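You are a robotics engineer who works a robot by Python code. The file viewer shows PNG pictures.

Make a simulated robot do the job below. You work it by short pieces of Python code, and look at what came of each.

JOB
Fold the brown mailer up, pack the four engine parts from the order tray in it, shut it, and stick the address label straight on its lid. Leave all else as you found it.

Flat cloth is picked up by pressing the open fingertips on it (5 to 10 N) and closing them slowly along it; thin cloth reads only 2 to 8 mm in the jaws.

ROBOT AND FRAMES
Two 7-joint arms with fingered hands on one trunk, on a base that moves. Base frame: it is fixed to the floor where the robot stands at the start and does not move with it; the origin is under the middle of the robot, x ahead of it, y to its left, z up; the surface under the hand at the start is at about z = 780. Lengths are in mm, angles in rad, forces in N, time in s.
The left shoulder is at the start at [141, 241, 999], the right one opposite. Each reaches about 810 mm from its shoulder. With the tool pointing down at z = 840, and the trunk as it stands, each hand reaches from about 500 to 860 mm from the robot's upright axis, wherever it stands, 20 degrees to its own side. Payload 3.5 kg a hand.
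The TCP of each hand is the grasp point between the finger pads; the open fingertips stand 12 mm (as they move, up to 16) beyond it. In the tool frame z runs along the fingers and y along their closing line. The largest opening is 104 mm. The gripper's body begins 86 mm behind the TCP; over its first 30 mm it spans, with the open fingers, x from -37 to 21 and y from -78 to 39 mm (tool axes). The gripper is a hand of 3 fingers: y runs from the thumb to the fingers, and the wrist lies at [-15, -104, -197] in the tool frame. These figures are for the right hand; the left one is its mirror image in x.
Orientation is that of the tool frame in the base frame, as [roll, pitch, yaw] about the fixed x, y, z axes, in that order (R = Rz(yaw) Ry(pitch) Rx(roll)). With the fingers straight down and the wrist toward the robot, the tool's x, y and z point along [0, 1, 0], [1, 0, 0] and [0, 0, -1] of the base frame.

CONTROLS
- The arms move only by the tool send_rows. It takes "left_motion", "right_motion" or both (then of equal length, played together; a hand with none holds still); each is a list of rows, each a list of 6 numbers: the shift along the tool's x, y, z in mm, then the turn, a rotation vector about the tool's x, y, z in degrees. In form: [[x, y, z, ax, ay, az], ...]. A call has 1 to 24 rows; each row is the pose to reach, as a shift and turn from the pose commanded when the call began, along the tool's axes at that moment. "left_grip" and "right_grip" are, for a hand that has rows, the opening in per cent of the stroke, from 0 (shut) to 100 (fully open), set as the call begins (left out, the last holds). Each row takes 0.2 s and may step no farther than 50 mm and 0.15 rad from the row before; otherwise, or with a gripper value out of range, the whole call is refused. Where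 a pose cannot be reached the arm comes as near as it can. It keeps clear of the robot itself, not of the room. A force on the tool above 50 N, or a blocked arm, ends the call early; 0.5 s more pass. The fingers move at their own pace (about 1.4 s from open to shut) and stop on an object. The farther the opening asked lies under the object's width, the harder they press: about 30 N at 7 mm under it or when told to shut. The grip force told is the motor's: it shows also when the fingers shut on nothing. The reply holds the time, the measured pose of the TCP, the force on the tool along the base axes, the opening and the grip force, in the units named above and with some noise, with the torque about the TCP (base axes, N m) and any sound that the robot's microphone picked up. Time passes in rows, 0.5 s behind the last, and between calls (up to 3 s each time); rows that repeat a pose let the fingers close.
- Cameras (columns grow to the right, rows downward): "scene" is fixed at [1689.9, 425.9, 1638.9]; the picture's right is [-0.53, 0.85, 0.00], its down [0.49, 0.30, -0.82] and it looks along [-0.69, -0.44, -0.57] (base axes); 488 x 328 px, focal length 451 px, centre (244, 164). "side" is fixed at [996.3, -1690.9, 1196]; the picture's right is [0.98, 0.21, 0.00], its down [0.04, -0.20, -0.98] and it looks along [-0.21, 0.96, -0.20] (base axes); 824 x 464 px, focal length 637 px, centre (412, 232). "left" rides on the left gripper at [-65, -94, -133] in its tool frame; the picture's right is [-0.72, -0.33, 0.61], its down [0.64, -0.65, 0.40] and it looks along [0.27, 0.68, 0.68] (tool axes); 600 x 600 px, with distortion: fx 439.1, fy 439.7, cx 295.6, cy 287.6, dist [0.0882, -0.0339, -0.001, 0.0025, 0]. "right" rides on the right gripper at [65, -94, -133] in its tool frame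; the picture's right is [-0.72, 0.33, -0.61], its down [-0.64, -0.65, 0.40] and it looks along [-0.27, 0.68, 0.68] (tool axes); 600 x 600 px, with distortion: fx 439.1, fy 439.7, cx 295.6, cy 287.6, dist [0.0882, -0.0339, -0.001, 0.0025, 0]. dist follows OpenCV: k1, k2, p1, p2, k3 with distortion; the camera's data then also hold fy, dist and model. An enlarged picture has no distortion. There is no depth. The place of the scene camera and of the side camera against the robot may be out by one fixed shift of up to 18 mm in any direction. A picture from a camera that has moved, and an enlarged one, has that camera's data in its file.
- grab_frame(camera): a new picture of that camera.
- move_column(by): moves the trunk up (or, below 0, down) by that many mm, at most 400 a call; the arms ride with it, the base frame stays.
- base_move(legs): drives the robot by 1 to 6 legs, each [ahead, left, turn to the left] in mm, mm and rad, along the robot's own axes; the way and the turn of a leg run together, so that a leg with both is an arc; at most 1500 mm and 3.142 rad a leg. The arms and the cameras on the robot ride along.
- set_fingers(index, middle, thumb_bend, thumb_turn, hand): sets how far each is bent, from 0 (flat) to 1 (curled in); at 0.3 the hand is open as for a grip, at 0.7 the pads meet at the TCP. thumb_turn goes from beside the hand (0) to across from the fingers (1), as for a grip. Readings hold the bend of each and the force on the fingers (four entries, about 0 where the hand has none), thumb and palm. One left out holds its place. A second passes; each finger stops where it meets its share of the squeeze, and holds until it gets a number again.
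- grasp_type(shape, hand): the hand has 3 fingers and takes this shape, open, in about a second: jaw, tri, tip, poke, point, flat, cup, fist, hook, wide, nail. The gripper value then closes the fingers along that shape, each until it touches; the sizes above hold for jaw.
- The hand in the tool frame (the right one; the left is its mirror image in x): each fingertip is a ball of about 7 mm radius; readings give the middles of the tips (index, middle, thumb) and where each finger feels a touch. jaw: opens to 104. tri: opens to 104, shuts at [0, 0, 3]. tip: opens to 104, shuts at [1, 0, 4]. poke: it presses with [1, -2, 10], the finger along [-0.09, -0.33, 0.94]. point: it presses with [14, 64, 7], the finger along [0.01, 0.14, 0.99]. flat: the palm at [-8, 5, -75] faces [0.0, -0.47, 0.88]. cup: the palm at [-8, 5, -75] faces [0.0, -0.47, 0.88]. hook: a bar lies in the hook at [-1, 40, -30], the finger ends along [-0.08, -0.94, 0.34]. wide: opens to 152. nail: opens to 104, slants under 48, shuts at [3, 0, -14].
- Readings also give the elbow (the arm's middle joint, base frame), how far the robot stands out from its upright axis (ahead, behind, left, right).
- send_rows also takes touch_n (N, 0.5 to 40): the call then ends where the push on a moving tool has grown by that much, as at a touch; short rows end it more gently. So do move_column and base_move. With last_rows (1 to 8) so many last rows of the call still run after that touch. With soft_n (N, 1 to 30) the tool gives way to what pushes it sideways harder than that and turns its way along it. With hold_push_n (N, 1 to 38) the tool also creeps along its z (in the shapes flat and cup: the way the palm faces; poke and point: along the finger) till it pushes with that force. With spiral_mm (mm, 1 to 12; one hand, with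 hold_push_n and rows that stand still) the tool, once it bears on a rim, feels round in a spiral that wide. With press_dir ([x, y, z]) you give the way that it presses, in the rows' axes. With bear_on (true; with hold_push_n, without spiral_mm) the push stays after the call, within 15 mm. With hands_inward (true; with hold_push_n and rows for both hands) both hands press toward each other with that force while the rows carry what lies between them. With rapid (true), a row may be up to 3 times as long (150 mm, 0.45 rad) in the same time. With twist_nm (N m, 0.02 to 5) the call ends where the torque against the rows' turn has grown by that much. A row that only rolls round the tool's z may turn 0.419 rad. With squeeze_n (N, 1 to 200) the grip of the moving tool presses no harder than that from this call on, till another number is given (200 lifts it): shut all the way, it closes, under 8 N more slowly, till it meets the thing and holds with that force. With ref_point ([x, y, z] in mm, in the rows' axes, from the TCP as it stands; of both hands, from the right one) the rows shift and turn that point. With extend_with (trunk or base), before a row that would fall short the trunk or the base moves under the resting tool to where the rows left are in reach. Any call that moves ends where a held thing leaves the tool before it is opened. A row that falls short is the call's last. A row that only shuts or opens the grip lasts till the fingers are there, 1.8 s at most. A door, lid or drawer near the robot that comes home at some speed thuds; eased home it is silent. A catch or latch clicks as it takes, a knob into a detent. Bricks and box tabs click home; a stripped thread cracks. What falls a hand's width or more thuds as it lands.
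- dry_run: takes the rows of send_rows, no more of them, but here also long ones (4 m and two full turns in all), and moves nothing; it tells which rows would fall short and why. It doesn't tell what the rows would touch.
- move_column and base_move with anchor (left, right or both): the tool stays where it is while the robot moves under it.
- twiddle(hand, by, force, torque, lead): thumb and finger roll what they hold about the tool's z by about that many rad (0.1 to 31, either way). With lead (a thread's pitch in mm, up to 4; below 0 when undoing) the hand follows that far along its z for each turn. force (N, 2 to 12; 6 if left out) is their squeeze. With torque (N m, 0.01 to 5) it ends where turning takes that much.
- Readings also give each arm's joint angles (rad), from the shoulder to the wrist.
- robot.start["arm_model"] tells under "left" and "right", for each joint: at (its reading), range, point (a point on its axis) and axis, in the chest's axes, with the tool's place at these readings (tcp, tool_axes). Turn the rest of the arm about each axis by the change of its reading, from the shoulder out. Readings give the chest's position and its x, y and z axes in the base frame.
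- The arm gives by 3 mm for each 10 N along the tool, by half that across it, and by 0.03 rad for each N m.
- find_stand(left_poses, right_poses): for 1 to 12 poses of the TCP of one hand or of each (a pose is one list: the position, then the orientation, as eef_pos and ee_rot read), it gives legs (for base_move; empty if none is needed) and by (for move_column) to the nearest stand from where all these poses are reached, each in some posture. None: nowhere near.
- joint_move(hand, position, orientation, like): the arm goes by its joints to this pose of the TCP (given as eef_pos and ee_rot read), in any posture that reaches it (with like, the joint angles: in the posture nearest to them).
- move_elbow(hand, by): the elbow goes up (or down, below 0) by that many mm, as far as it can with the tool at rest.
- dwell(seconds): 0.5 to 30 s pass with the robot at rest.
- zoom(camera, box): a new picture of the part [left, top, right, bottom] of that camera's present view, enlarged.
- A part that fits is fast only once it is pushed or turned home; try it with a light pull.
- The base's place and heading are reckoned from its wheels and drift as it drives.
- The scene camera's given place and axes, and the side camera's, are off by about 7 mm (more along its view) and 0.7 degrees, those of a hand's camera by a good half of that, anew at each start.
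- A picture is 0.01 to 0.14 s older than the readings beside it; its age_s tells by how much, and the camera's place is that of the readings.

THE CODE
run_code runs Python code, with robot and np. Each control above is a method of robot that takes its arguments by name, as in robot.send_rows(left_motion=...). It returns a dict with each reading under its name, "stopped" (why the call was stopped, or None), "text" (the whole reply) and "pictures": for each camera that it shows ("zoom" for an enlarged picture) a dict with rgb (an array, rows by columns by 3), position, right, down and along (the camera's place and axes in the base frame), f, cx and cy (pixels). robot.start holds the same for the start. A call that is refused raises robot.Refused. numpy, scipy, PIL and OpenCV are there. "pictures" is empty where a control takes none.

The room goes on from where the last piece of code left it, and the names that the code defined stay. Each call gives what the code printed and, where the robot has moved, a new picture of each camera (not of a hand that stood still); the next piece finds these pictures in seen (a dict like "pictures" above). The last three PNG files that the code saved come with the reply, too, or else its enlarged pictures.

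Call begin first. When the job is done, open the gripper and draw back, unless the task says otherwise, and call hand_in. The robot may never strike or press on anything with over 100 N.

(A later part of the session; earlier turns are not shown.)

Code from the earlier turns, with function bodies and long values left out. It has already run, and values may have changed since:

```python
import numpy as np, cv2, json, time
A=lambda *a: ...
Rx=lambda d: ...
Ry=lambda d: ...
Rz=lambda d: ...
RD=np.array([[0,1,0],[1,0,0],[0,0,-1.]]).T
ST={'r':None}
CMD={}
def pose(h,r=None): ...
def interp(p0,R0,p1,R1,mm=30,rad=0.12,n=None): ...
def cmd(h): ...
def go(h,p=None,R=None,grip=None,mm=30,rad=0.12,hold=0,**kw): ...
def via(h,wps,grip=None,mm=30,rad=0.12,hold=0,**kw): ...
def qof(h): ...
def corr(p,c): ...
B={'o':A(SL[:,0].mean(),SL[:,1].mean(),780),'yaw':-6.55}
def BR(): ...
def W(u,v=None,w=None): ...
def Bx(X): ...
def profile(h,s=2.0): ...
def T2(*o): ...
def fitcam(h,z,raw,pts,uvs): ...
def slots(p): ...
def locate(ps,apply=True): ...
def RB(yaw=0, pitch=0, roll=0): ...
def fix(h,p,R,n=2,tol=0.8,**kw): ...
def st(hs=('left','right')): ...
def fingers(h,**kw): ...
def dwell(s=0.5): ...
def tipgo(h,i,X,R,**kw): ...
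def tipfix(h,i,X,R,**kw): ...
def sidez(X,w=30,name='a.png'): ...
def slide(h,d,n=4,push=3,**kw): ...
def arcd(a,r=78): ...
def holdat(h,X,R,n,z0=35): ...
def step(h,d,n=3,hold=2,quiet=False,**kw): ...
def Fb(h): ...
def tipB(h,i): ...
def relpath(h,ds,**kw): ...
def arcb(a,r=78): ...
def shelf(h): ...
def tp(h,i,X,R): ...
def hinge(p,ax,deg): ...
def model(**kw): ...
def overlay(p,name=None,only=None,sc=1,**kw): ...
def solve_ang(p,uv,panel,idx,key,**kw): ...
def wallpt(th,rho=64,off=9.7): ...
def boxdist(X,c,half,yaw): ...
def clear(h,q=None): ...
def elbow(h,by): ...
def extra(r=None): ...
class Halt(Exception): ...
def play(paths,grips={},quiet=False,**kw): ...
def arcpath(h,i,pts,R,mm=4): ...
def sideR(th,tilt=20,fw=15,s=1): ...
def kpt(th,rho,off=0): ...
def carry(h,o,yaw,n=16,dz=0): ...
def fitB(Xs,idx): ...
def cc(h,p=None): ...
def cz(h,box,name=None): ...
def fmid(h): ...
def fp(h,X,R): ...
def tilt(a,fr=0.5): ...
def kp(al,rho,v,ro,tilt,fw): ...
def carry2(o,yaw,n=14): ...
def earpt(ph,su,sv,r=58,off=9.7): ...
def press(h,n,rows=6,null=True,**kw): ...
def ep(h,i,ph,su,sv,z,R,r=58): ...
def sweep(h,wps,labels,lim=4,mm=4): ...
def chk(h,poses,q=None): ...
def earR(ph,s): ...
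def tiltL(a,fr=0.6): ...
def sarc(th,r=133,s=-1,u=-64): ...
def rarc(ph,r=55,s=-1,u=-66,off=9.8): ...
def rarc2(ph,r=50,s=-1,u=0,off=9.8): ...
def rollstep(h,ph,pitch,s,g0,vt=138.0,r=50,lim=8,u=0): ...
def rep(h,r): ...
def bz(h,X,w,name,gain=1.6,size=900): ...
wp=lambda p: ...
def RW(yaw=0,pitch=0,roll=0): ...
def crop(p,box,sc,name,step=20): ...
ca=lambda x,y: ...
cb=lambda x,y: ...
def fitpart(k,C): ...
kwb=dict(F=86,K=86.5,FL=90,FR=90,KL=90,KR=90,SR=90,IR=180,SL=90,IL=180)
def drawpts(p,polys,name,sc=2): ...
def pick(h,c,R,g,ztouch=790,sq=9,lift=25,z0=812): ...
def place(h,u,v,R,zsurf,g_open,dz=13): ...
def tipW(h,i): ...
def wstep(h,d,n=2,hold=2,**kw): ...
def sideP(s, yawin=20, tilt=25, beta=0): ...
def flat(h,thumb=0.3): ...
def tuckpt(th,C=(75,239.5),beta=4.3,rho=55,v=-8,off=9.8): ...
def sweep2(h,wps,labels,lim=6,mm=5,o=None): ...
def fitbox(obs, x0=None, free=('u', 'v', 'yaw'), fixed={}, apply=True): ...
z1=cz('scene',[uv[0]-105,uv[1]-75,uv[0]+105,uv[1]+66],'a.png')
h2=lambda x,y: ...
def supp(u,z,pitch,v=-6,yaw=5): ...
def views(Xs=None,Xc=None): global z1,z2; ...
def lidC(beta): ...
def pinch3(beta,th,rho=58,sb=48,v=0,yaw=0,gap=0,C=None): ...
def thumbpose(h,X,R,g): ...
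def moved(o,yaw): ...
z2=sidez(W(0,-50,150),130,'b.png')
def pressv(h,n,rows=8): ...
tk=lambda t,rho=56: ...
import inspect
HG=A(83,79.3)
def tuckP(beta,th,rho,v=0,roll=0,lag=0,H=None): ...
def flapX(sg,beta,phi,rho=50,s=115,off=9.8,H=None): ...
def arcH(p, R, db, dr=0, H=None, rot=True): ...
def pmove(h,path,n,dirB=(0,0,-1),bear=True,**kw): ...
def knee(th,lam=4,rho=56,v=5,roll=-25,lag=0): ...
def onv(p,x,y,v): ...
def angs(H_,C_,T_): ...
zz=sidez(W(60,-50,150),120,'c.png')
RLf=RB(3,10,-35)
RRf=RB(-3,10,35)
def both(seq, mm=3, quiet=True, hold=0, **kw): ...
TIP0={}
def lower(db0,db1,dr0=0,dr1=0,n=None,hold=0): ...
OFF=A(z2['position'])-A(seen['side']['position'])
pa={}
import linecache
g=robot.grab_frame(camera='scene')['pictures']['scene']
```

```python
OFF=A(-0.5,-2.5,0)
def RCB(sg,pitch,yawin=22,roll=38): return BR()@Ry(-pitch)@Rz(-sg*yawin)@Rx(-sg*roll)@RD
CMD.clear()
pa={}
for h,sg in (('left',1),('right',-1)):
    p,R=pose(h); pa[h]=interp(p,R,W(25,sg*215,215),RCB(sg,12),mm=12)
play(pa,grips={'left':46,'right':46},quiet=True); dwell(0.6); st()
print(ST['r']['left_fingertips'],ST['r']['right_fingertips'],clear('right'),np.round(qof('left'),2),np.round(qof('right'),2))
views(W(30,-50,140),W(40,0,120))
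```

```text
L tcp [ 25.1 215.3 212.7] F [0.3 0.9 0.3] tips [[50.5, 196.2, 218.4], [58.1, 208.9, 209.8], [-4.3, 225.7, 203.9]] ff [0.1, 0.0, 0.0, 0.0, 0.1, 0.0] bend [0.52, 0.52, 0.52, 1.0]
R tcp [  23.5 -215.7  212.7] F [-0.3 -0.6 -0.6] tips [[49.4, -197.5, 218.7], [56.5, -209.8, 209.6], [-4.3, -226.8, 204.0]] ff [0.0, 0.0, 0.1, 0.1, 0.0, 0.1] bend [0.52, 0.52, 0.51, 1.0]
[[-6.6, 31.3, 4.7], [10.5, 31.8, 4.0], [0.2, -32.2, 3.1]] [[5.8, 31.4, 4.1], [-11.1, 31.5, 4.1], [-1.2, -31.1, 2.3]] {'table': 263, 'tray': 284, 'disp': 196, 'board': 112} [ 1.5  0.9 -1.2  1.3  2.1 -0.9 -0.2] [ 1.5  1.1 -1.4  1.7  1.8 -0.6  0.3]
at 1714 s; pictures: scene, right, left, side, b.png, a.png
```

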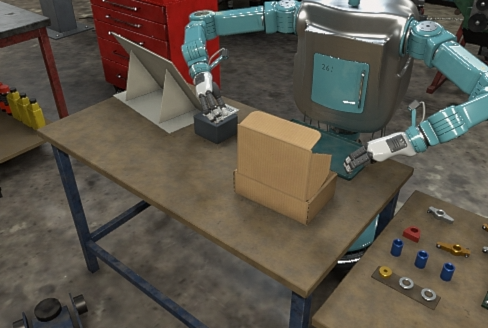

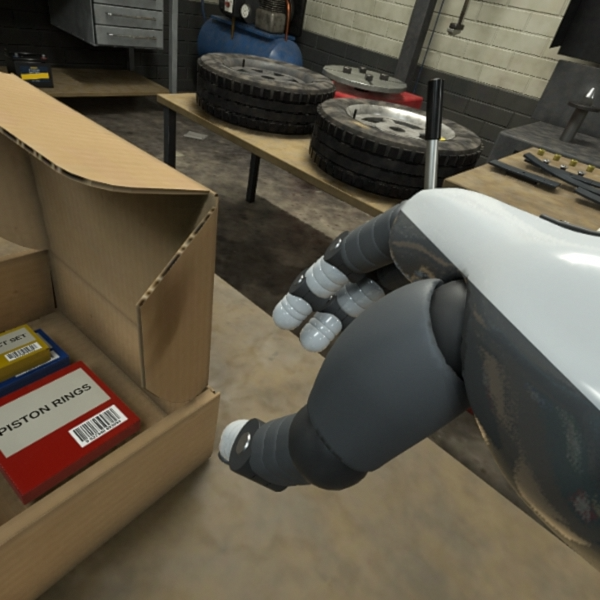

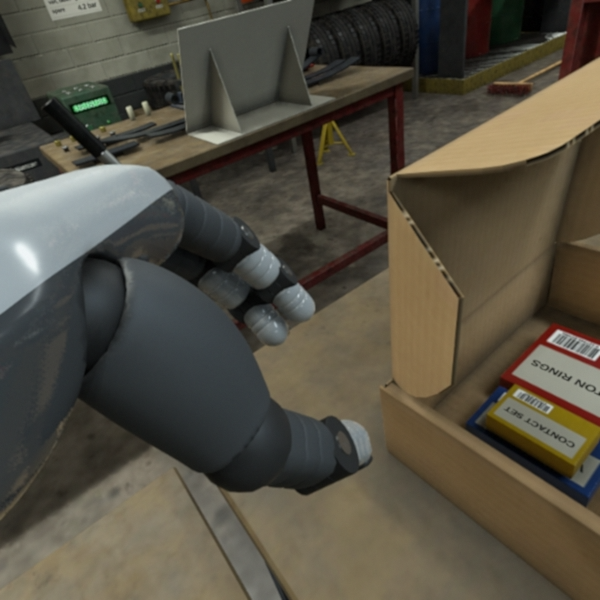

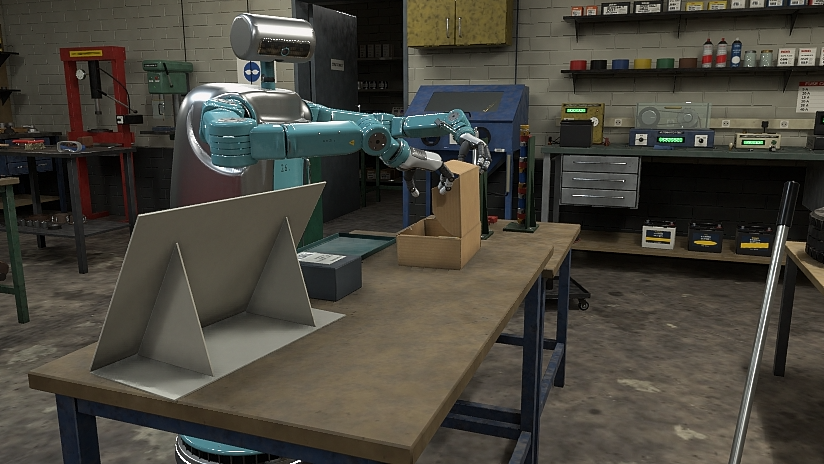

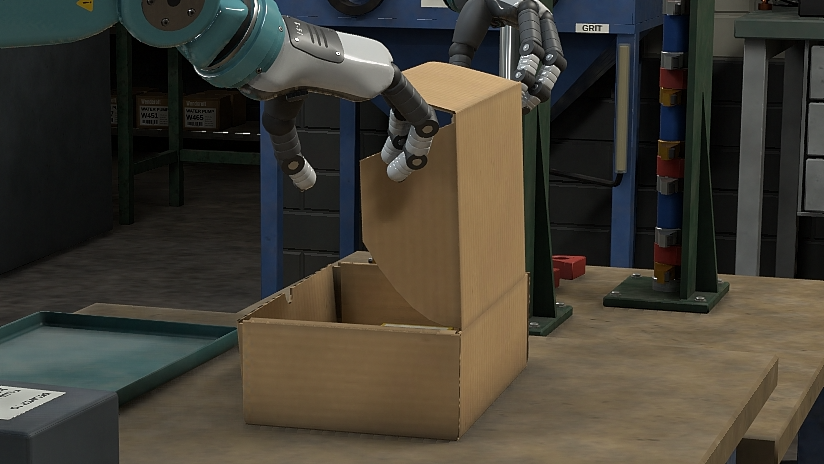

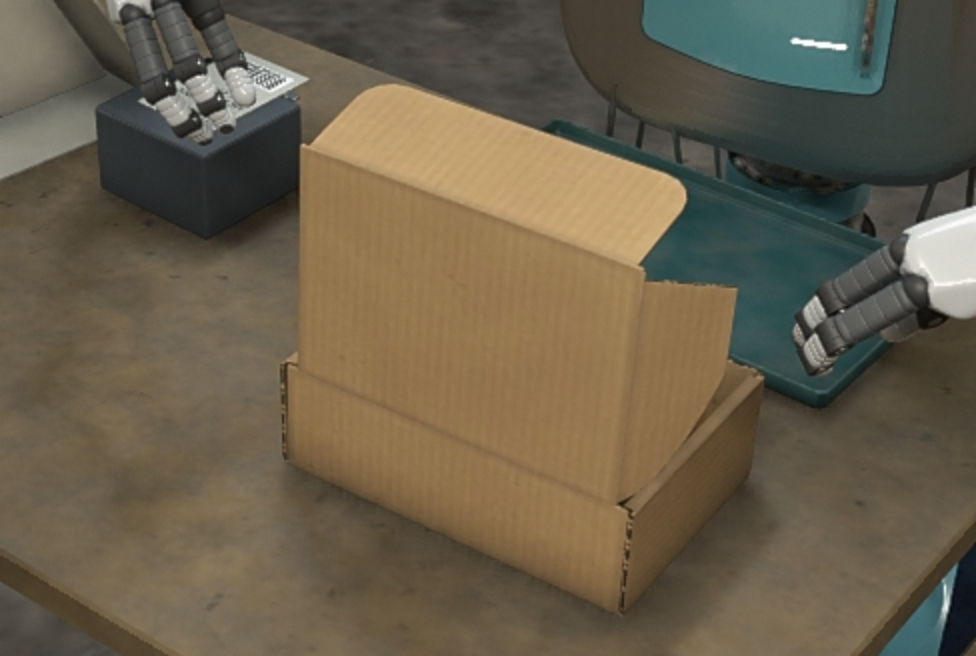

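```python
pl=seen['left']; pr=seen['right']
obs=[(z2,(245,422),None,(-84.8,-129,0)),(z2,(457,440),None,(84.8,-129,0)),(z2,(527,363),None,(84.8,129,0)),(z2,(455,112),'LID',1),(z2,(360,160),'DR',6),(z2,(520,83),'LID',2),
(z1,h2(286,460),None,(84.8,-129,0)),(z1,h2(621,614),None,(84.8,129,0)),(z1,h2(749,477),None,(-84.8,129,0)),(z1,h2(302,145),'LID',1),(z1,h2(644,268),'LID',2),(z1,h2(737,289),'DL',6),
(pl,(461,297),'DL',6),(pr,(139,304),'DR',6)]
d=fitbox(obs,free=('u','v','yaw','LID','DL','DR'),x0={'DL':65,'DR':65,'LID':3}); print(B)
TI={h:A(ST['r'][h+'_fingertips'][0]) for h in('left','right')}; TT={h:A(ST['r'][h+'_fingertips'][2]) for h in('left','right')}
DV={'left':0.,'right':0.}
def cB(h,beta,pitch,sF,vT,nF=9.8):
    sg=1 if h=='left' else -1; R=RCB(sg,pitch); b=np.radians(beta)
    F=HG+sF*A(-np.sin(b),np.cos(b))+nF*A(np.cos(b),np.sin(b))
    dv=((R@(TI[h]-TT[h]))@BR())[1]
    return W(F[0],sg*vT+dv+DV[h],F[1])-R@TI[h],R
def lidco(X,beta):
    b=np.radians(beta); q=A(X[0],X[2])-HG; return np.round([q@A(-np.sin(b),np.cos(b)),q@A(np.cos(b),np.sin(b)),X[1]],1)
def bothB(seq,mm=3,hold=0,**kw):
    prev={h:cmd(h) for h in('left','right')}; out={h:[] for h in prev}
    for a in seq:
        tg={h:cB(h,*a) for h in prev}
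        n=max(1,int(np.ceil(max(np.linalg.norm(tg[h][0]-prev[h][0]) for h in prev)/mm)))
        for h in prev: out[h]+=interp(*prev[h],*tg[h],n=n); prev[h]=tg[h]
    for h in out: out[h]+=[out[h][-1]]*hold
    r=play(out,quiet=True,**kw); b=seq[-1][0]
    for h in out: print(seq[-1],h[0],'idx',lidco(tipB(h,0),b),'th',lidco(tipB(h,2),b),Fb(h),[r[h+'_finger forces'][i] for i in (0,1,4)])
    return r
CMD.clear()
bothB([(2.5,8,128,215,19)],mm=10); bothB([(2.5,8,128,150,19)],mm=8,hold=1)
views(W(30,-50,140),W(40,0,120))
```

```text
{'u': -0.6, 'v': -0.7, 'yaw': 0.3, 'LID': 3.9, 'DL': 71.3, 'DR': 70.6} res [-4.6, 2.8, 1.0, 1.9, 1.4, 2.7, -1.4, 1.5, -0.5, -0.1, -0.7, -0.6, -2.2, 1.1, 0.8, 3.2, 1.6, -0.0, 0.6, -0.0, 0.1, 1.3, -3.5, -3.4, -0.6, 3.0, 1.0, -2.7]
{'o': array([713.6, -11.5, 780. ]), 'yaw': -5.3}
(2.5, 8, 128, 215, 19) l idx [127.   18.1 186.1] th [118.6 -37.7 216. ] [-0.6 -0.4  0.1] [0.0, 0.0, 0.0]
(2.5, 8, 128, 215, 19) r idx [ 126.7   17.  -184.9] th [ 118.4  -37.9 -214.6] [-0.6  1.3 -0.3] [0.1, 0.0, 0.0]
(2.5, 8, 128, 150, 19) l idx [129.5  19.  120.6] th [121.2 -36.9 150.4] [0.3 0.9 0.1] [0.1, 0.1, 0.1]
(2.5, 8, 128, 150, 19) r idx [ 128.3   18.4 -119.9] th [ 120.   -36.4 -149.6] [-0.9 -1.1  0.5] [0.0, 0.1, 0.1]
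at 1718 s; pictures: scene, right, left, side, b.png, a.png
```

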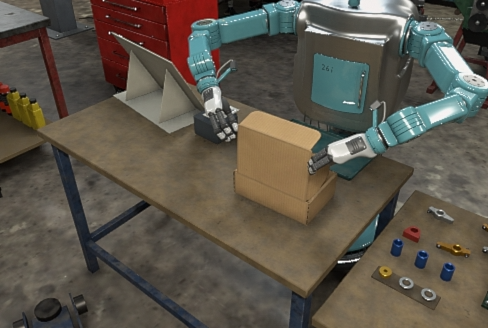

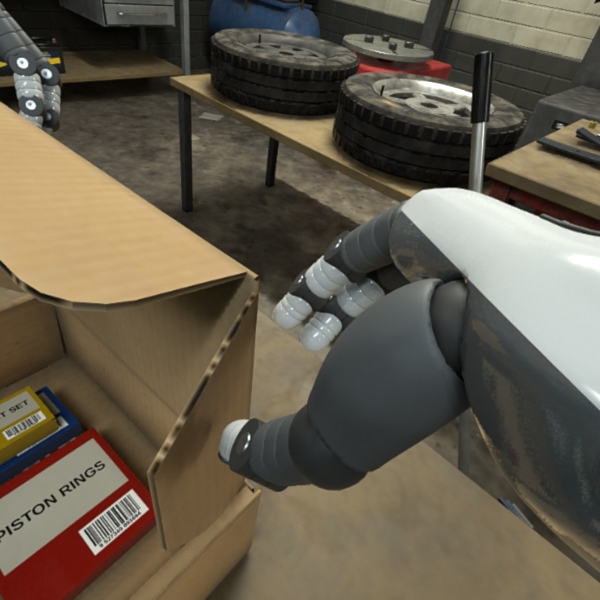

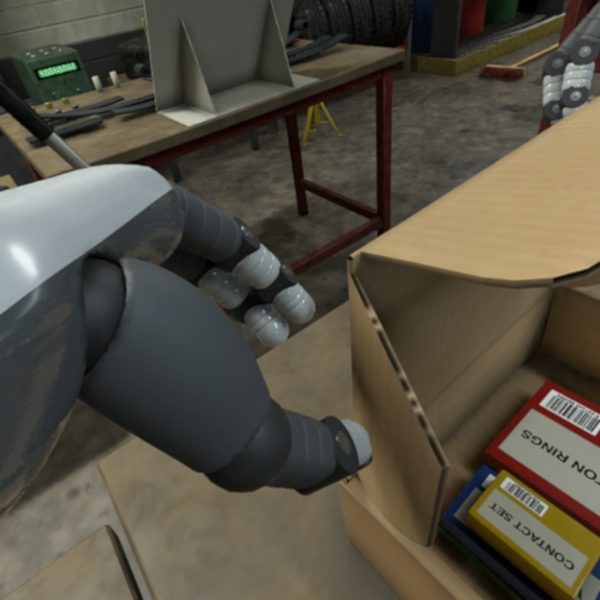

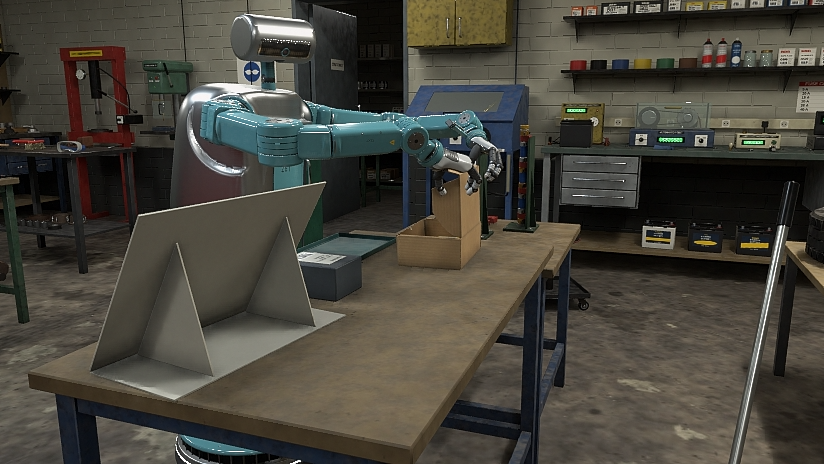

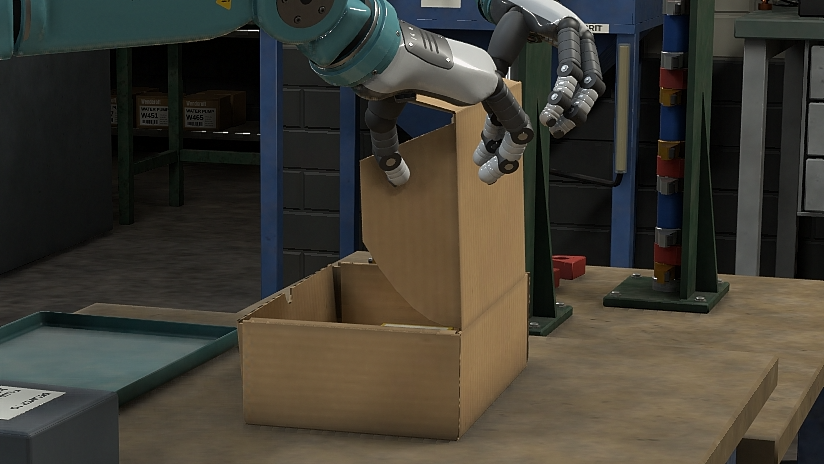

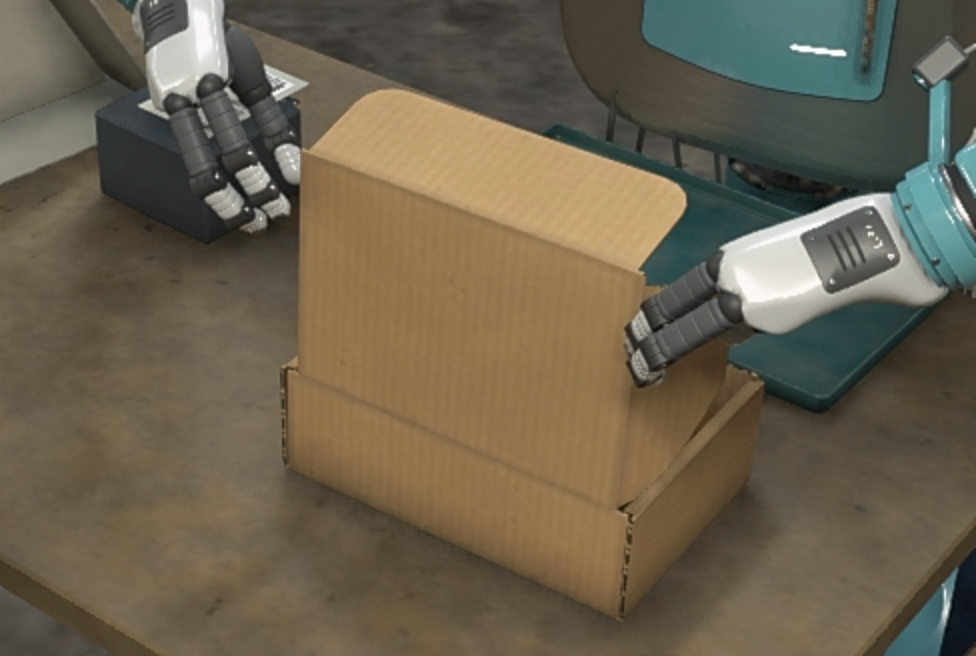

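```python
bothB([(2.5,8,128,138,15),(3,8,128,124.5,10.5)],mm=2.5,hold=1)
bothB([(7,9,126.5,124.5),(11,10,125,124.5)],mm=2.5)
bothB([(14,11,123.5,124.5),(18,12,122,124.5)],mm=2.5,hold=1)
views(W(30,-50,140),W(40,0,120))
```

```text
(3, 8, 128, 124.5, 10.5) l idx [128.7   8.9  96.6] th [121.1 -47.  126.6] [0.2 1.3 0.1] [0.0, 0.0, 1.1]
(3, 8, 128, 124.5, 10.5) r idx [128.3   9.  -94.7] th [ 119.6  -47.  -123.7] [ 0.1 -2.4 -1.3] [0.0, 0.0, 1.4]
(11, 10, 125, 124.5) l idx [125.8  10.9  96.4] th [124.  -45.6 126.1] [ 0.1  0.7 -0.1] [0.0, 0.0, 0.7]
(11, 10, 125, 124.5) r idx [126.3   9.5 -96.3] th [ 125.   -46.7 -125.6] [-0.1 -0.6 -0.5] [0.0, 0.0, 1.0]
(18, 12, 122, 124.5) l idx [122.7  11.   93.6] th [125.5 -45.4 123.3] [0.  0.7 0.1] [0.1, 0.0, 0.8]
(18, 12, 122, 124.5) r idx [123.8  10.  -93.8] th [ 126.9  -46.3 -122.6] [ 0.6 -0.4  0.7] [0.0, 0.0, 0.8]
at 1725 s; pictures: scene, right, left, side, b.png, a.png
```

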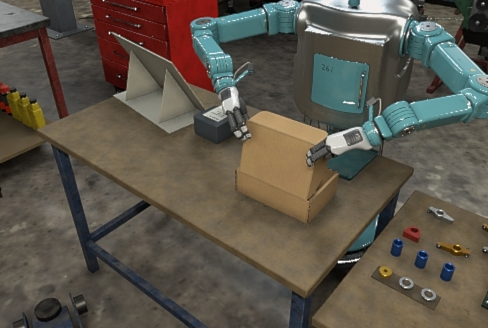

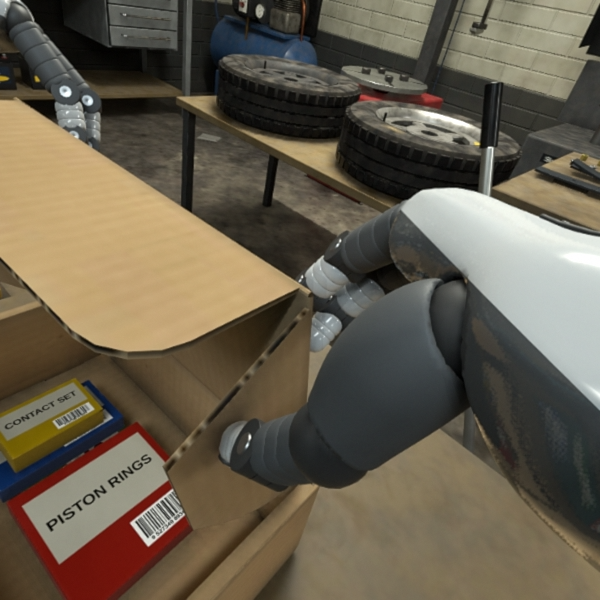

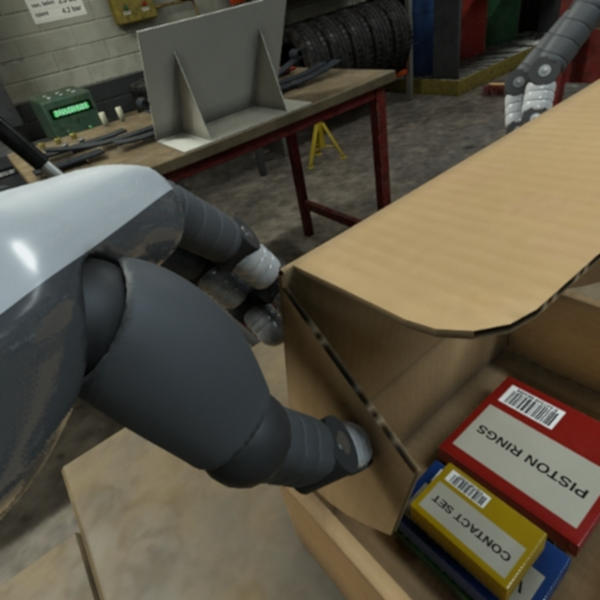

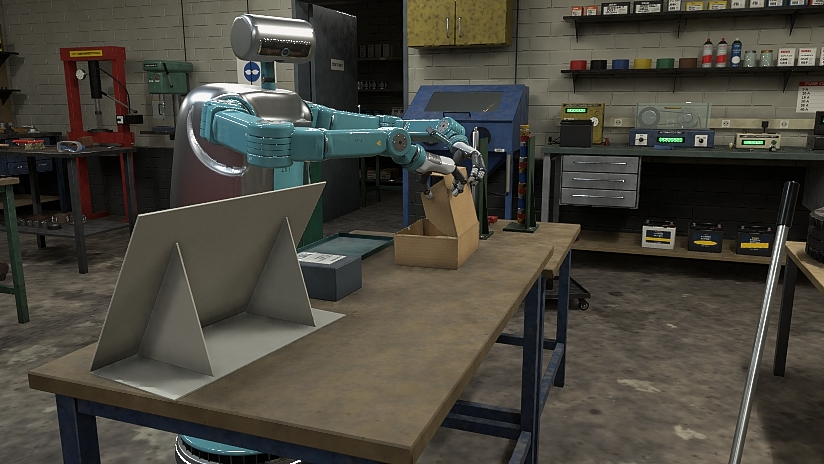

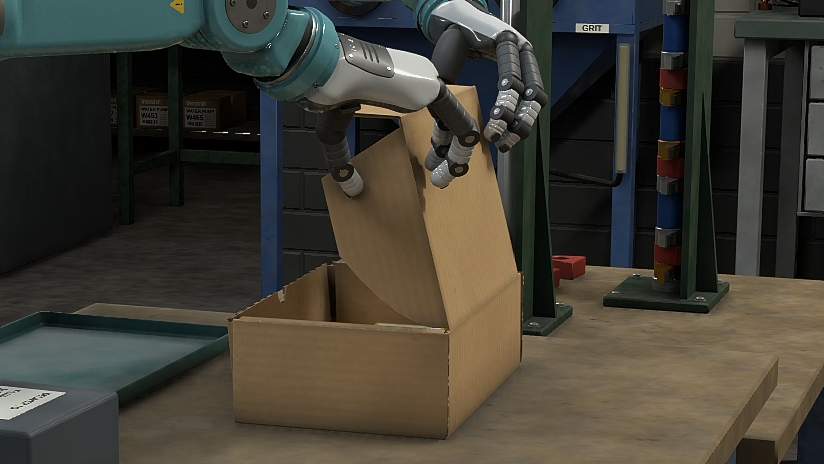

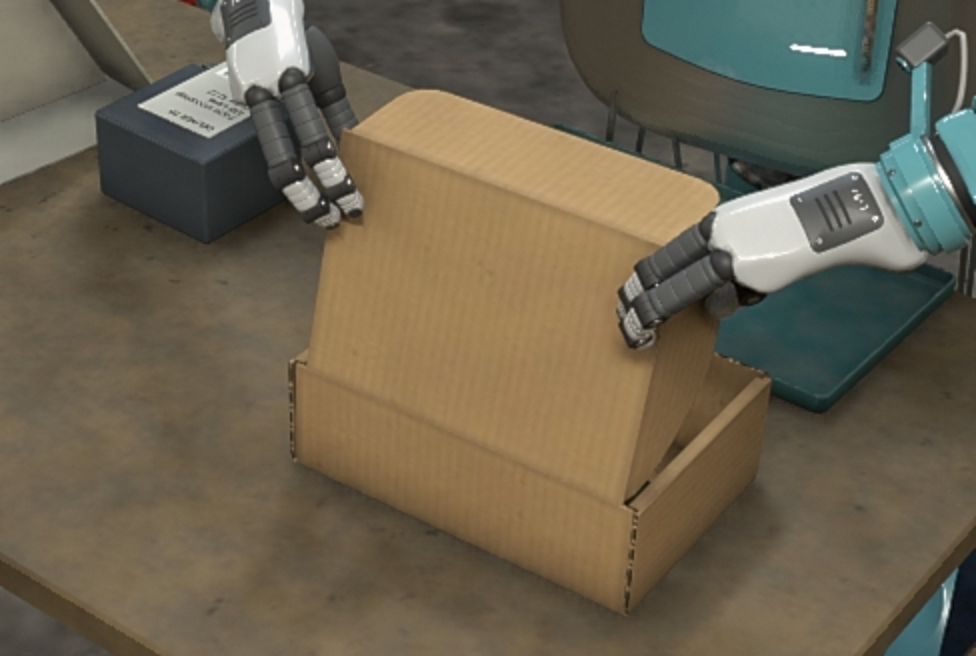

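```python
obs=[(z2,(235,421),None,(-84.8,-129,0)),(z2,(446,439),None,(84.8,-129,0)),(z2,(521,363),None,(84.8,129,0)),(z2,(321,178),'DR',6),(z2,(475,86),'LID',2),
(z1,h2(294,462),None,(84.8,-129,0)),(z1,h2(626,615),None,(84.8,129,0)),(z1,h2(757,479),None,(-84.8,129,0)),(z1,h2(345,130),'LID',1),
(seen['left'],(419,471),'DL',6),(seen['right'],(165,466),'DR',6)]
d=fitbox(obs,free=('u','v','yaw','LID','DL','DR'),x0={'DL':90,'DR':90,'LID':17}); print(B)
for h in('left','right'): print(lidco(tipB(h,0),d['LID']-1),lidco(tipB(h,2),d['LID']-1))
```

```text
{'u': -7.2, 'v': 2.3, 'yaw': -0.5, 'LID': 15.6, 'DL': 94.3, 'DR': 92.1} res [-3.6, 2.0, 1.5, 1.5, 0.8, 1.8, 1.5, -0.5, -1.5, 0.9, -1.4, -0.3, 1.9, 2.7, 1.8, -0.2, 0.5, 0.3, -0.4, -0.3, -0.0, 0.3]
{'o': array([706.7,  -8.5, 780. ]), 'yaw': -5.8}
[121.5   9.9  91.9] [121.1 -46.9 121.1]
[122.1  10.4 -95.5] [ 121.8  -45.7 -124.9]
at 1725 s; pictures: none, as the robot has not moved
```

```python
DV={'left':-1.5,'right':-0.5}
bothB([(18,12.5,120,124.5),(24,14,117,124.5)],mm=2.5)
bothB([(28,15.5,115,124.5),(32,17,113,124.5)],mm=2.5)
if max(np.linalg.norm(Fb(h)) for h in('left','right'))<4:
    bothB([(37,19,111,124.5),(42,22,109,124.5)],mm=2.5,hold=1)
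views(W(20,-50,120),W(30,0,100))
```

```text
(24, 14, 117, 124.5) l idx [117.4  10.6  93.9] th [125.4 -45.  124.6] [1.4 0.2 0.6] [1.0, 0.0, 0.8]
(24, 14, 117, 124.5) r idx [119.8  10.  -96.7] th [ 124.8  -46.7 -125.8] [ 0.1 -1.6  0.9] [0.4, 0.2, 1.3]
(32, 17, 113, 124.5) l idx [114.1   9.9  93.3] th [126.3 -45.5 122.2] [0.9 1.6 1.2] [1.2, 0.1, 1.0]
(32, 17, 113, 124.5) r idx [115.4  10.4 -96.2] th [ 127.6  -45.2 -125.3] [ 1.3 -0.7  1.1] [1.4, 0.0, 1.2]
(42, 22, 109, 124.5) l idx [109.1  10.4  93.3] th [125.7 -43.8 122.2] [0.5 0.3 2.1] [1.1, 0.0, 0.1]
(42, 22, 109, 124.5) r idx [111.6   9.7 -97.6] th [ 128.5  -44.7 -126.8] [ 0.4 -1.1  0.7] [1.6, 0.0, 0.9]
at 1732 s; pictures: scene, right, left, side, b.png, a.png
```

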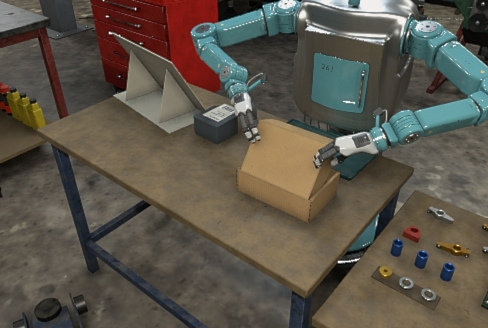

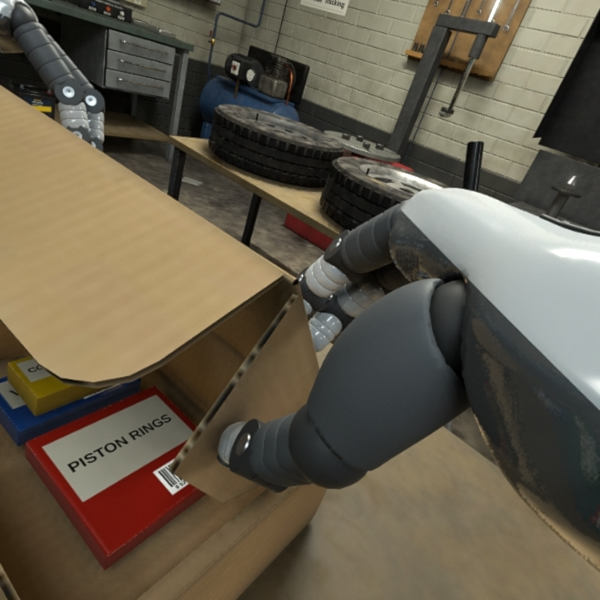

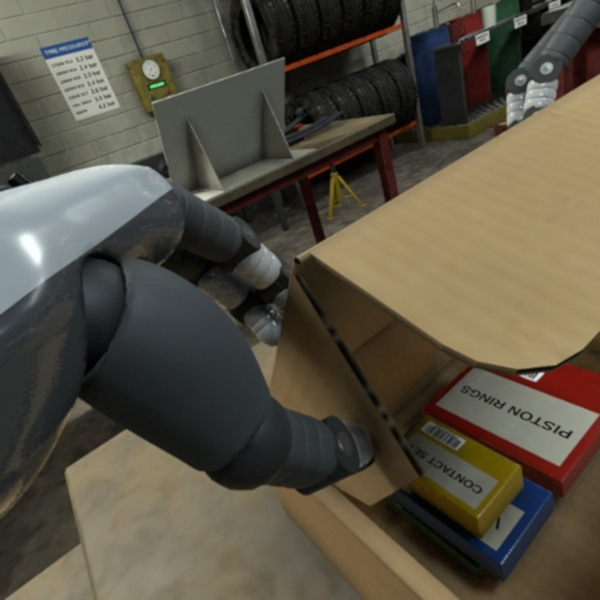

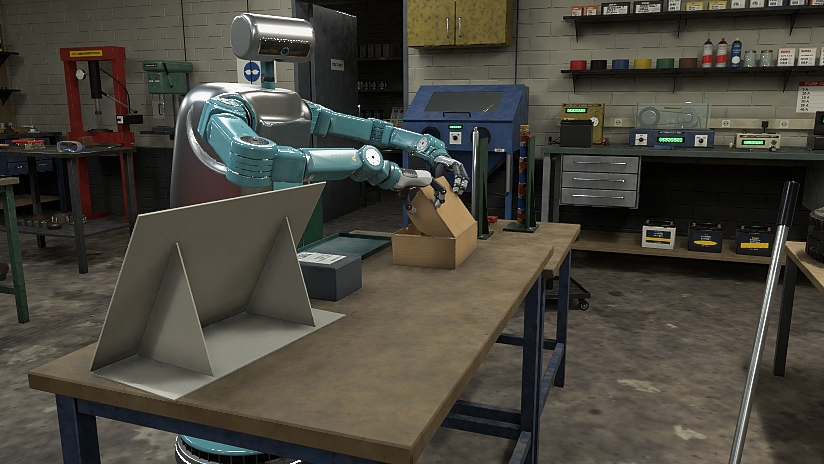

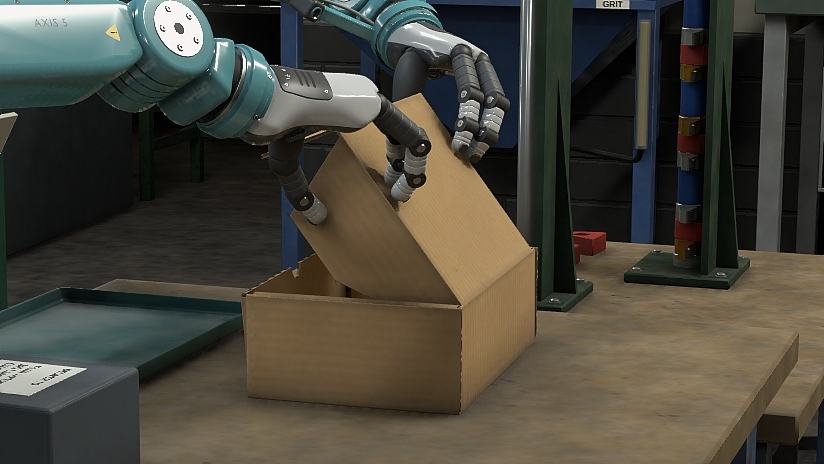

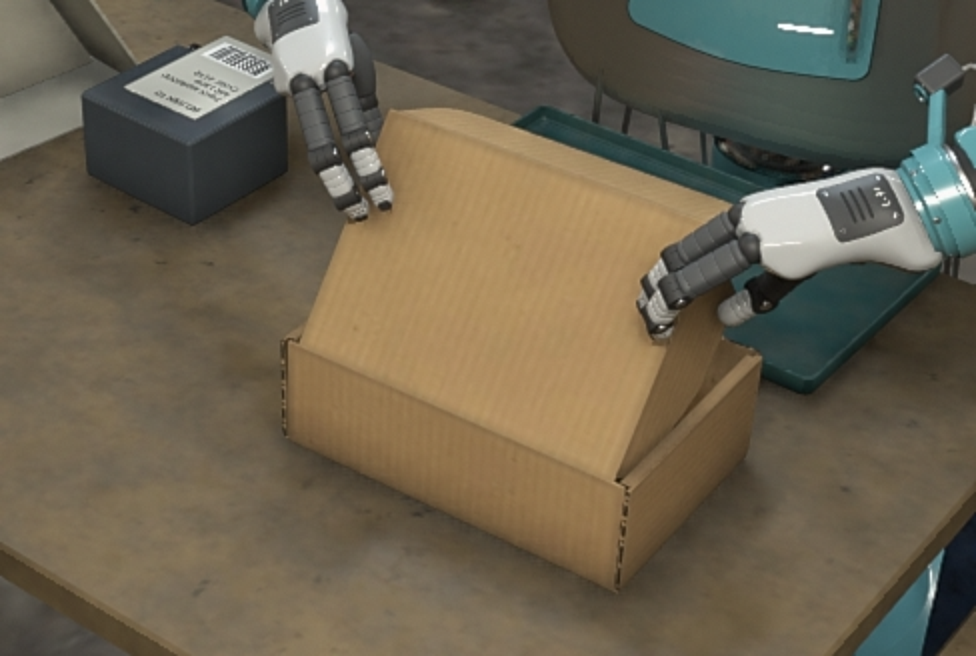

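```python
bothB([(47,24,108,127),(53,27,107,129)],mm=2.5)
bothB([(58,29,106,130),(61,31,106,130)],mm=2.5,hold=5)
zc=sidez(W(20,-50,120),120,'c.png')
print(clear('right'),clear('left'),ST['r']['right_elbow'],ST['r']['left_elbow'])
bothB([(61,31,106,138,25),(61,28,106,150,50)],mm=3,hold=3)
views(W(20,-50,120),W(30,0,100))
```

```text
(53, 27, 107, 129) l idx [107.1  11.6  99.4] th [128.8 -41.3 126. ] [ 1.2 -0.5  2.2] [1.8, 0.1, 0.1]
(53, 27, 107, 129) r idx [108.1  10.  -99.8] th [ 130.1  -42.6 -128.8] [ 0.3 -1.5  0.9] [1.2, 0.1, 1.0]
(61, 31, 106, 130) l idx [104.9  11.2  99.2] th [131.1 -38.4 127.6] [ 0.5  0.3 -0.2] [0.8, 0.1, 0.0]
(61, 31, 106, 130) r idx [105.1   9.8 -98.6] th [ 130.9  -41.2 -127.3] [ 0.  -1.   1.4] [1.1, 0.3, 0.4]
{'table': 155, 'tray': 137, 'disp': 104, 'board': 119} {'table': 158, 'tray': 153, 'disp': 521, 'board': 723} [372.8, -498.5, 1028.4] [386.6, 462.0, 1072.4]
(61, 28, 106, 150, 50) l idx [104.6  51.4 119.6] th [132.4   2.  147.1] [-1.2 -0.   0.1] [0.0, 0.0, 0.0]
(61, 28, 106, 150, 50) r idx [ 104.8   51.  -119.7] th [ 133.5    1.4 -148.2] [0.8 0.2 0.2] [0.0, 0.0, 0.0]
at 1741 s; pictures: scene, right, left, side, c.png, b.png, a.png
```

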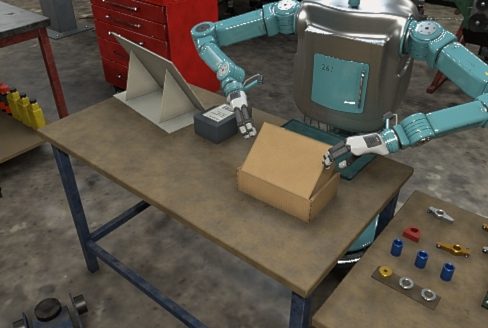

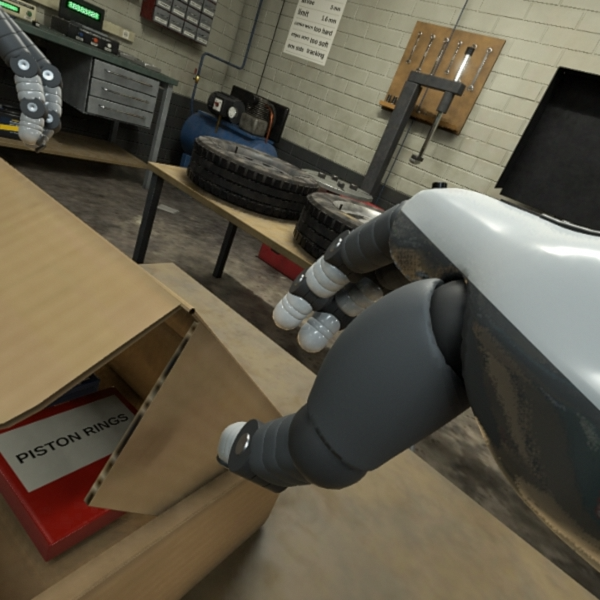

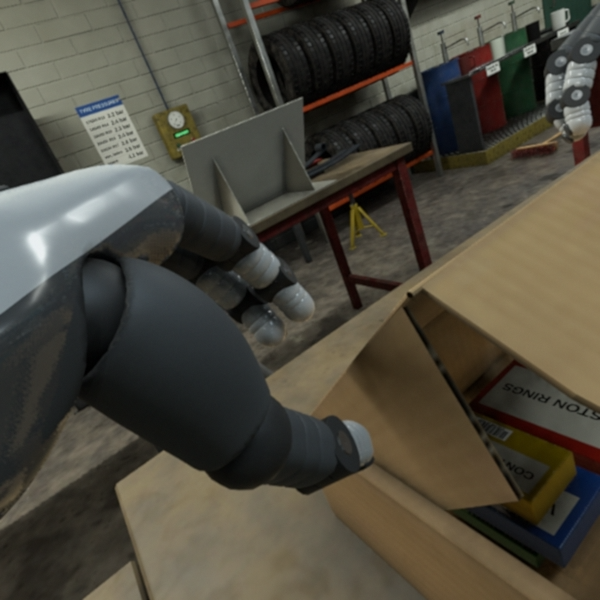

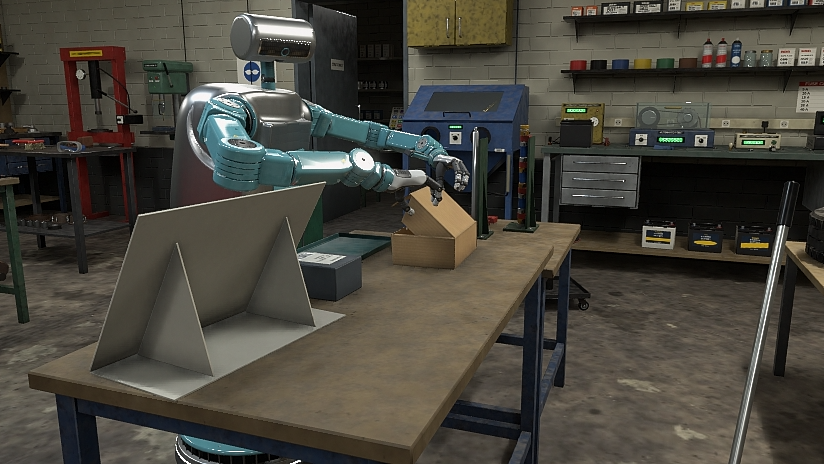

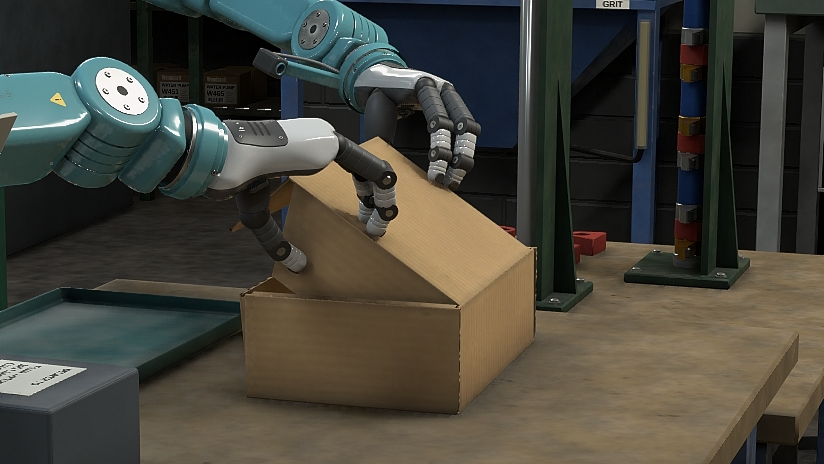

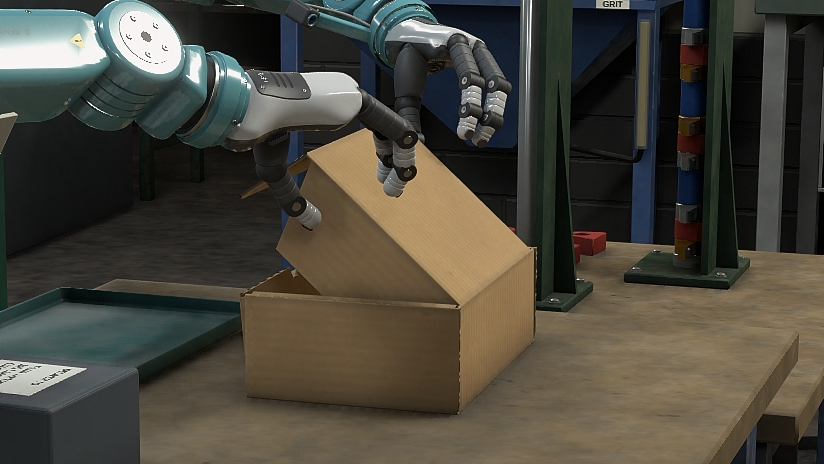

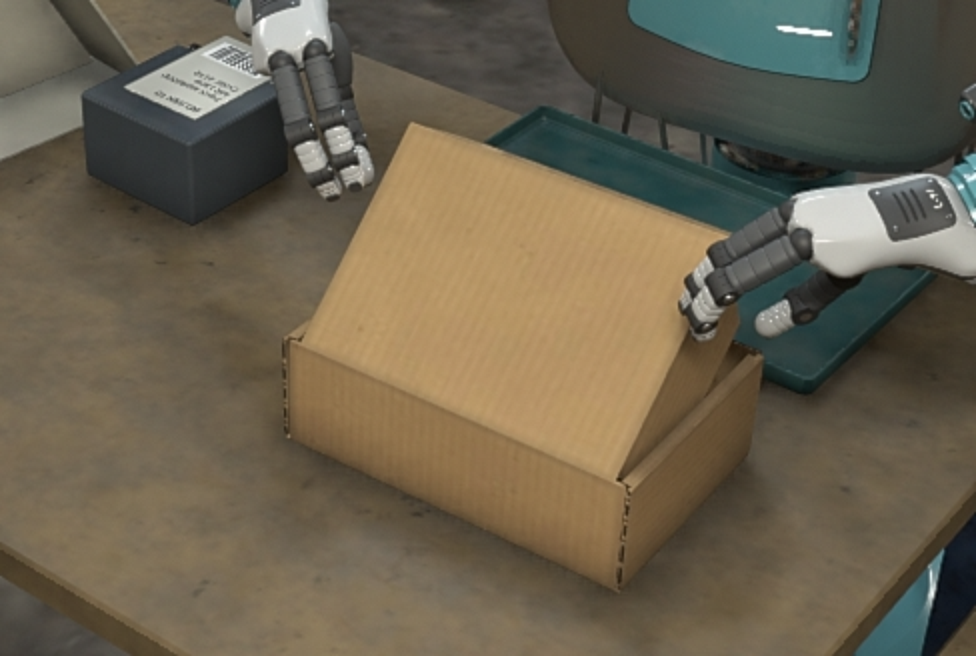

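```python
obs=[(z2,(248,395),None,(-84.8,-129,0)),(z2,(457,415),None,(84.8,-129,0)),(z2,(534,338),None,(84.8,129,0)),(z2,(306,153),'LID',1),(z2,(276,248),'DR',6),
(z1,h2(287,438),None,(84.8,-129,0)),(z1,h2(619,592),None,(84.8,129,0)),(z1,h2(747,456),None,(-84.8,129,0)),(z1,h2(412,122),'LID',1),
(seen['left'],(409,293),'LID',2),(seen['right'],(191,309),'LID',1)]
d=fitbox(obs,free=('u','v','yaw','LID'),x0={'LID':48},fixed={'DL':89,'DR':89}); print(B)
overlay(z2,'b.png',**kwb,LID=d['LID'],TK=76,DL=89,DR=89)
def tk(beta,th,rho=50,v=8,D=103.,gapF=0,gapT=0,roll=8,t_=None,f_=None):
    b=np.radians(beta); t=np.radians(th); es=A(-np.sin(b),np.cos(b)); en=A(np.cos(b),np.sin(b))
    Ts=162+rho*np.cos(t)+(9.8+gapT)*np.sin(t); Tn=-rho*np.sin(t)+(9.8+gapT)*np.cos(t)
    dn=9.8+gapF-Tn; ds=np.sqrt(D*D-dn*dn)
    T=HG+Ts*es+Tn*en; F=HG+(Ts-ds)*es+(9.8+gapF)*en
    pitch=np.degrees(np.arctan2((F-T)[1],(F-T)[0]))
    t_=A(0,-D/2,2.5) if t_ is None else t_; f_=A(0,D/2,3.5) if f_ is None else f_
    pitch+=np.degrees(np.arctan2(f_[2]-t_[2],f_[1]-t_[1]))
    R=RB(0,pitch,roll)
    return W(T[0],v,T[1])-R@t_,R
for a in ((48,76),(52,85),(58,102),(70,101)):
    p,R=tk(*a); print(a,Bx(p),(R.T@BR()).round(2)[1])
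chk('right',[tk(48,76,gapF=30,gapT=20),tk(48,76),tk(58,102),tk(70,101)])
Rb=RCB(1,12,22,38); Xb=W(84.8+9.5,92,58)
chk('left',[(Xb+A(0,0,80)-Rb@TI['left'],Rb),(Xb-Rb@TI['left'],Rb)]); print('thumb',Bx(Xb-Rb@TI['left']+Rb@TT['left']))
```

```text
{'u': -8.5, 'v': -3.5, 'yaw': -0.0, 'LID': 49.0} res [-8.1, 4.3, -1.3, 1.8, -2.3, 3.0, -1.9, 2.5, -2.6, 0.6, -3.1, -1.8, -0.6, -0.1, 0.4, -2.3, -1.9, -0.0, -2.5, 10.5, 6.4, -3.9]
{'o': array([697.9, -11.1, 780. ]), 'yaw': -5.8}
(48, 76) [-33.    7.7 162.7] [ 1.   0.  -0.1]
(52, 85) [-34.4   7.7 149.2] [ 1.   0.  -0.1]
(58, 102) [-29.6   7.7 128.2] [1.  0.  0.1]
(70, 101) [-38.1   7.7 104. ] [1.  0.  0.3]
  err 0.0 q [1.46, 0.17, -1.3, 1.93, 0.5, -1.8, 1.56] marg 0.2 {'table': 242, 'tray': 221, 'disp': 166, 'board': 224}
  err 0.0 q [1.43, 0.14, -1.19, 1.66, 0.78, -1.72, 1.41] marg 0.29 {'table': 235, 'tray': 213, 'disp': 160, 'board': 229}
  err 0.0 q [1.36, 0.19, -1.35, 1.8, 0.49, -1.64, 1.53] marg 0.36 {'table': 208, 'tray': 182, 'disp': 136, 'board': 212}
  err 0.0 q [1.31, 0.2, -1.51, 1.89, 0.2, -1.65, 1.66] marg 0.36 {'table': 166, 'tray': 135, 'disp': 116, 'board': 205}
  err 0.0 q [1.39, 0.71, -1.31, 1.28, 1.98, -0.68, -0.13] marg 0.88 {'table': 183, 'tray': 223, 'disp': 529, 'board': 726}
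  err 0.0 q [1.23, 0.63, -1.26, 1.11, 2.05, -0.64, -0.37] marg 0.81 {'table': 103, 'tray': 172, 'disp': 513, 'board': 726}
thumb [ 39.6 121.7  43.4]
at 1741 s; pictures: b.png
```

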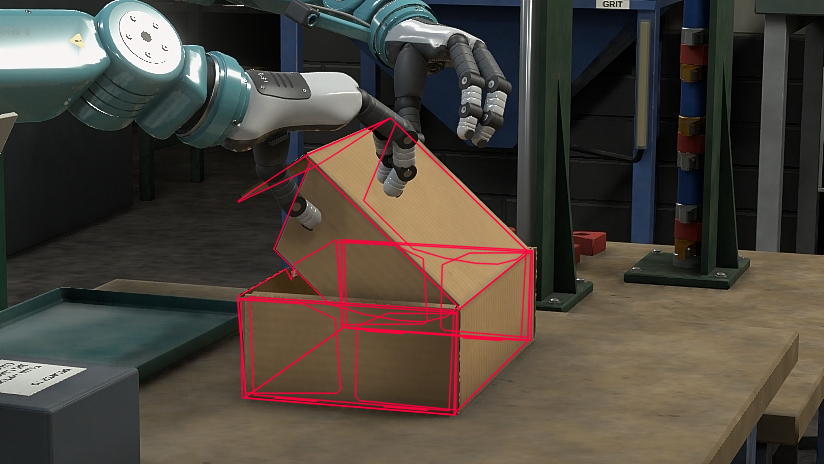

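```python
B['o']=B['o']+BR()@A(1.5,0,0)
CMD.clear()
Xb=W(84.8+10.5,109,58)
via('left',[(Xb+BR()@A(-10,20,95)-Rb@TI['left'],Rb),(Xb+BR()@A(6,6,45)-Rb@TI['left'],Rb),(Xb+BR()@A(5,3,0)-Rb@TI['left'],Rb)],mm=8,quiet=True)
go('left',Xb-Rb@TI['left'],Rb,mm=2,hold=2)
p,R=pose('right')
pre=tk(48,76,v=15,gapF=38,gapT=22,roll=15)
via('right',[(p+BR()@A(-10,-15,75),R),(W(-50,-60,250),RB(5,15,20))],grip=85,mm=15,quiet=True)
go('right',*pre,mm=10,hold=2)
print(ST['r']['right_fingertips'],np.round(qof('right'),2),clear('right'))
views(W(0,-50,130),W(20,0,110))
```

```text
L tcp [ 68.8 127.2  52.9] F [-0.3  0.2 -0.4] tips [[94.2, 109.3, 58.7], [101.3, 121.8, 50.3], [39.7, 137.2, 43.7]] ff [0.2, 0.0, 0.0, 0.0, 0.0, 0.0] bend [0.52, 0.52, 0.53, 1.0]
R tcp [-51.   14.9 200.9] F [0.4 0.6 0.8] tips [[-2.1, 22.2, 215.0], [0.1, 5.7, 210.5], [-99.8, 15.3, 181.9]] ff [0.1, 0.0, 0.0, 0.0, 0.0, 0.0] bend [0.36, 0.36, 0.36, 0.98]
[[6.4, 50.9, 3.6], [-10.8, 51.6, 4.1], [-0.3, -52.2, 2.9]] [ 1.6  0.2 -1.5  2.   0.5 -1.7  1.8] {'table': 258, 'tray': 227, 'disp': 199, 'board': 212}
at 1753 s; pictures: scene, right, left, side, b.png, a.png
```

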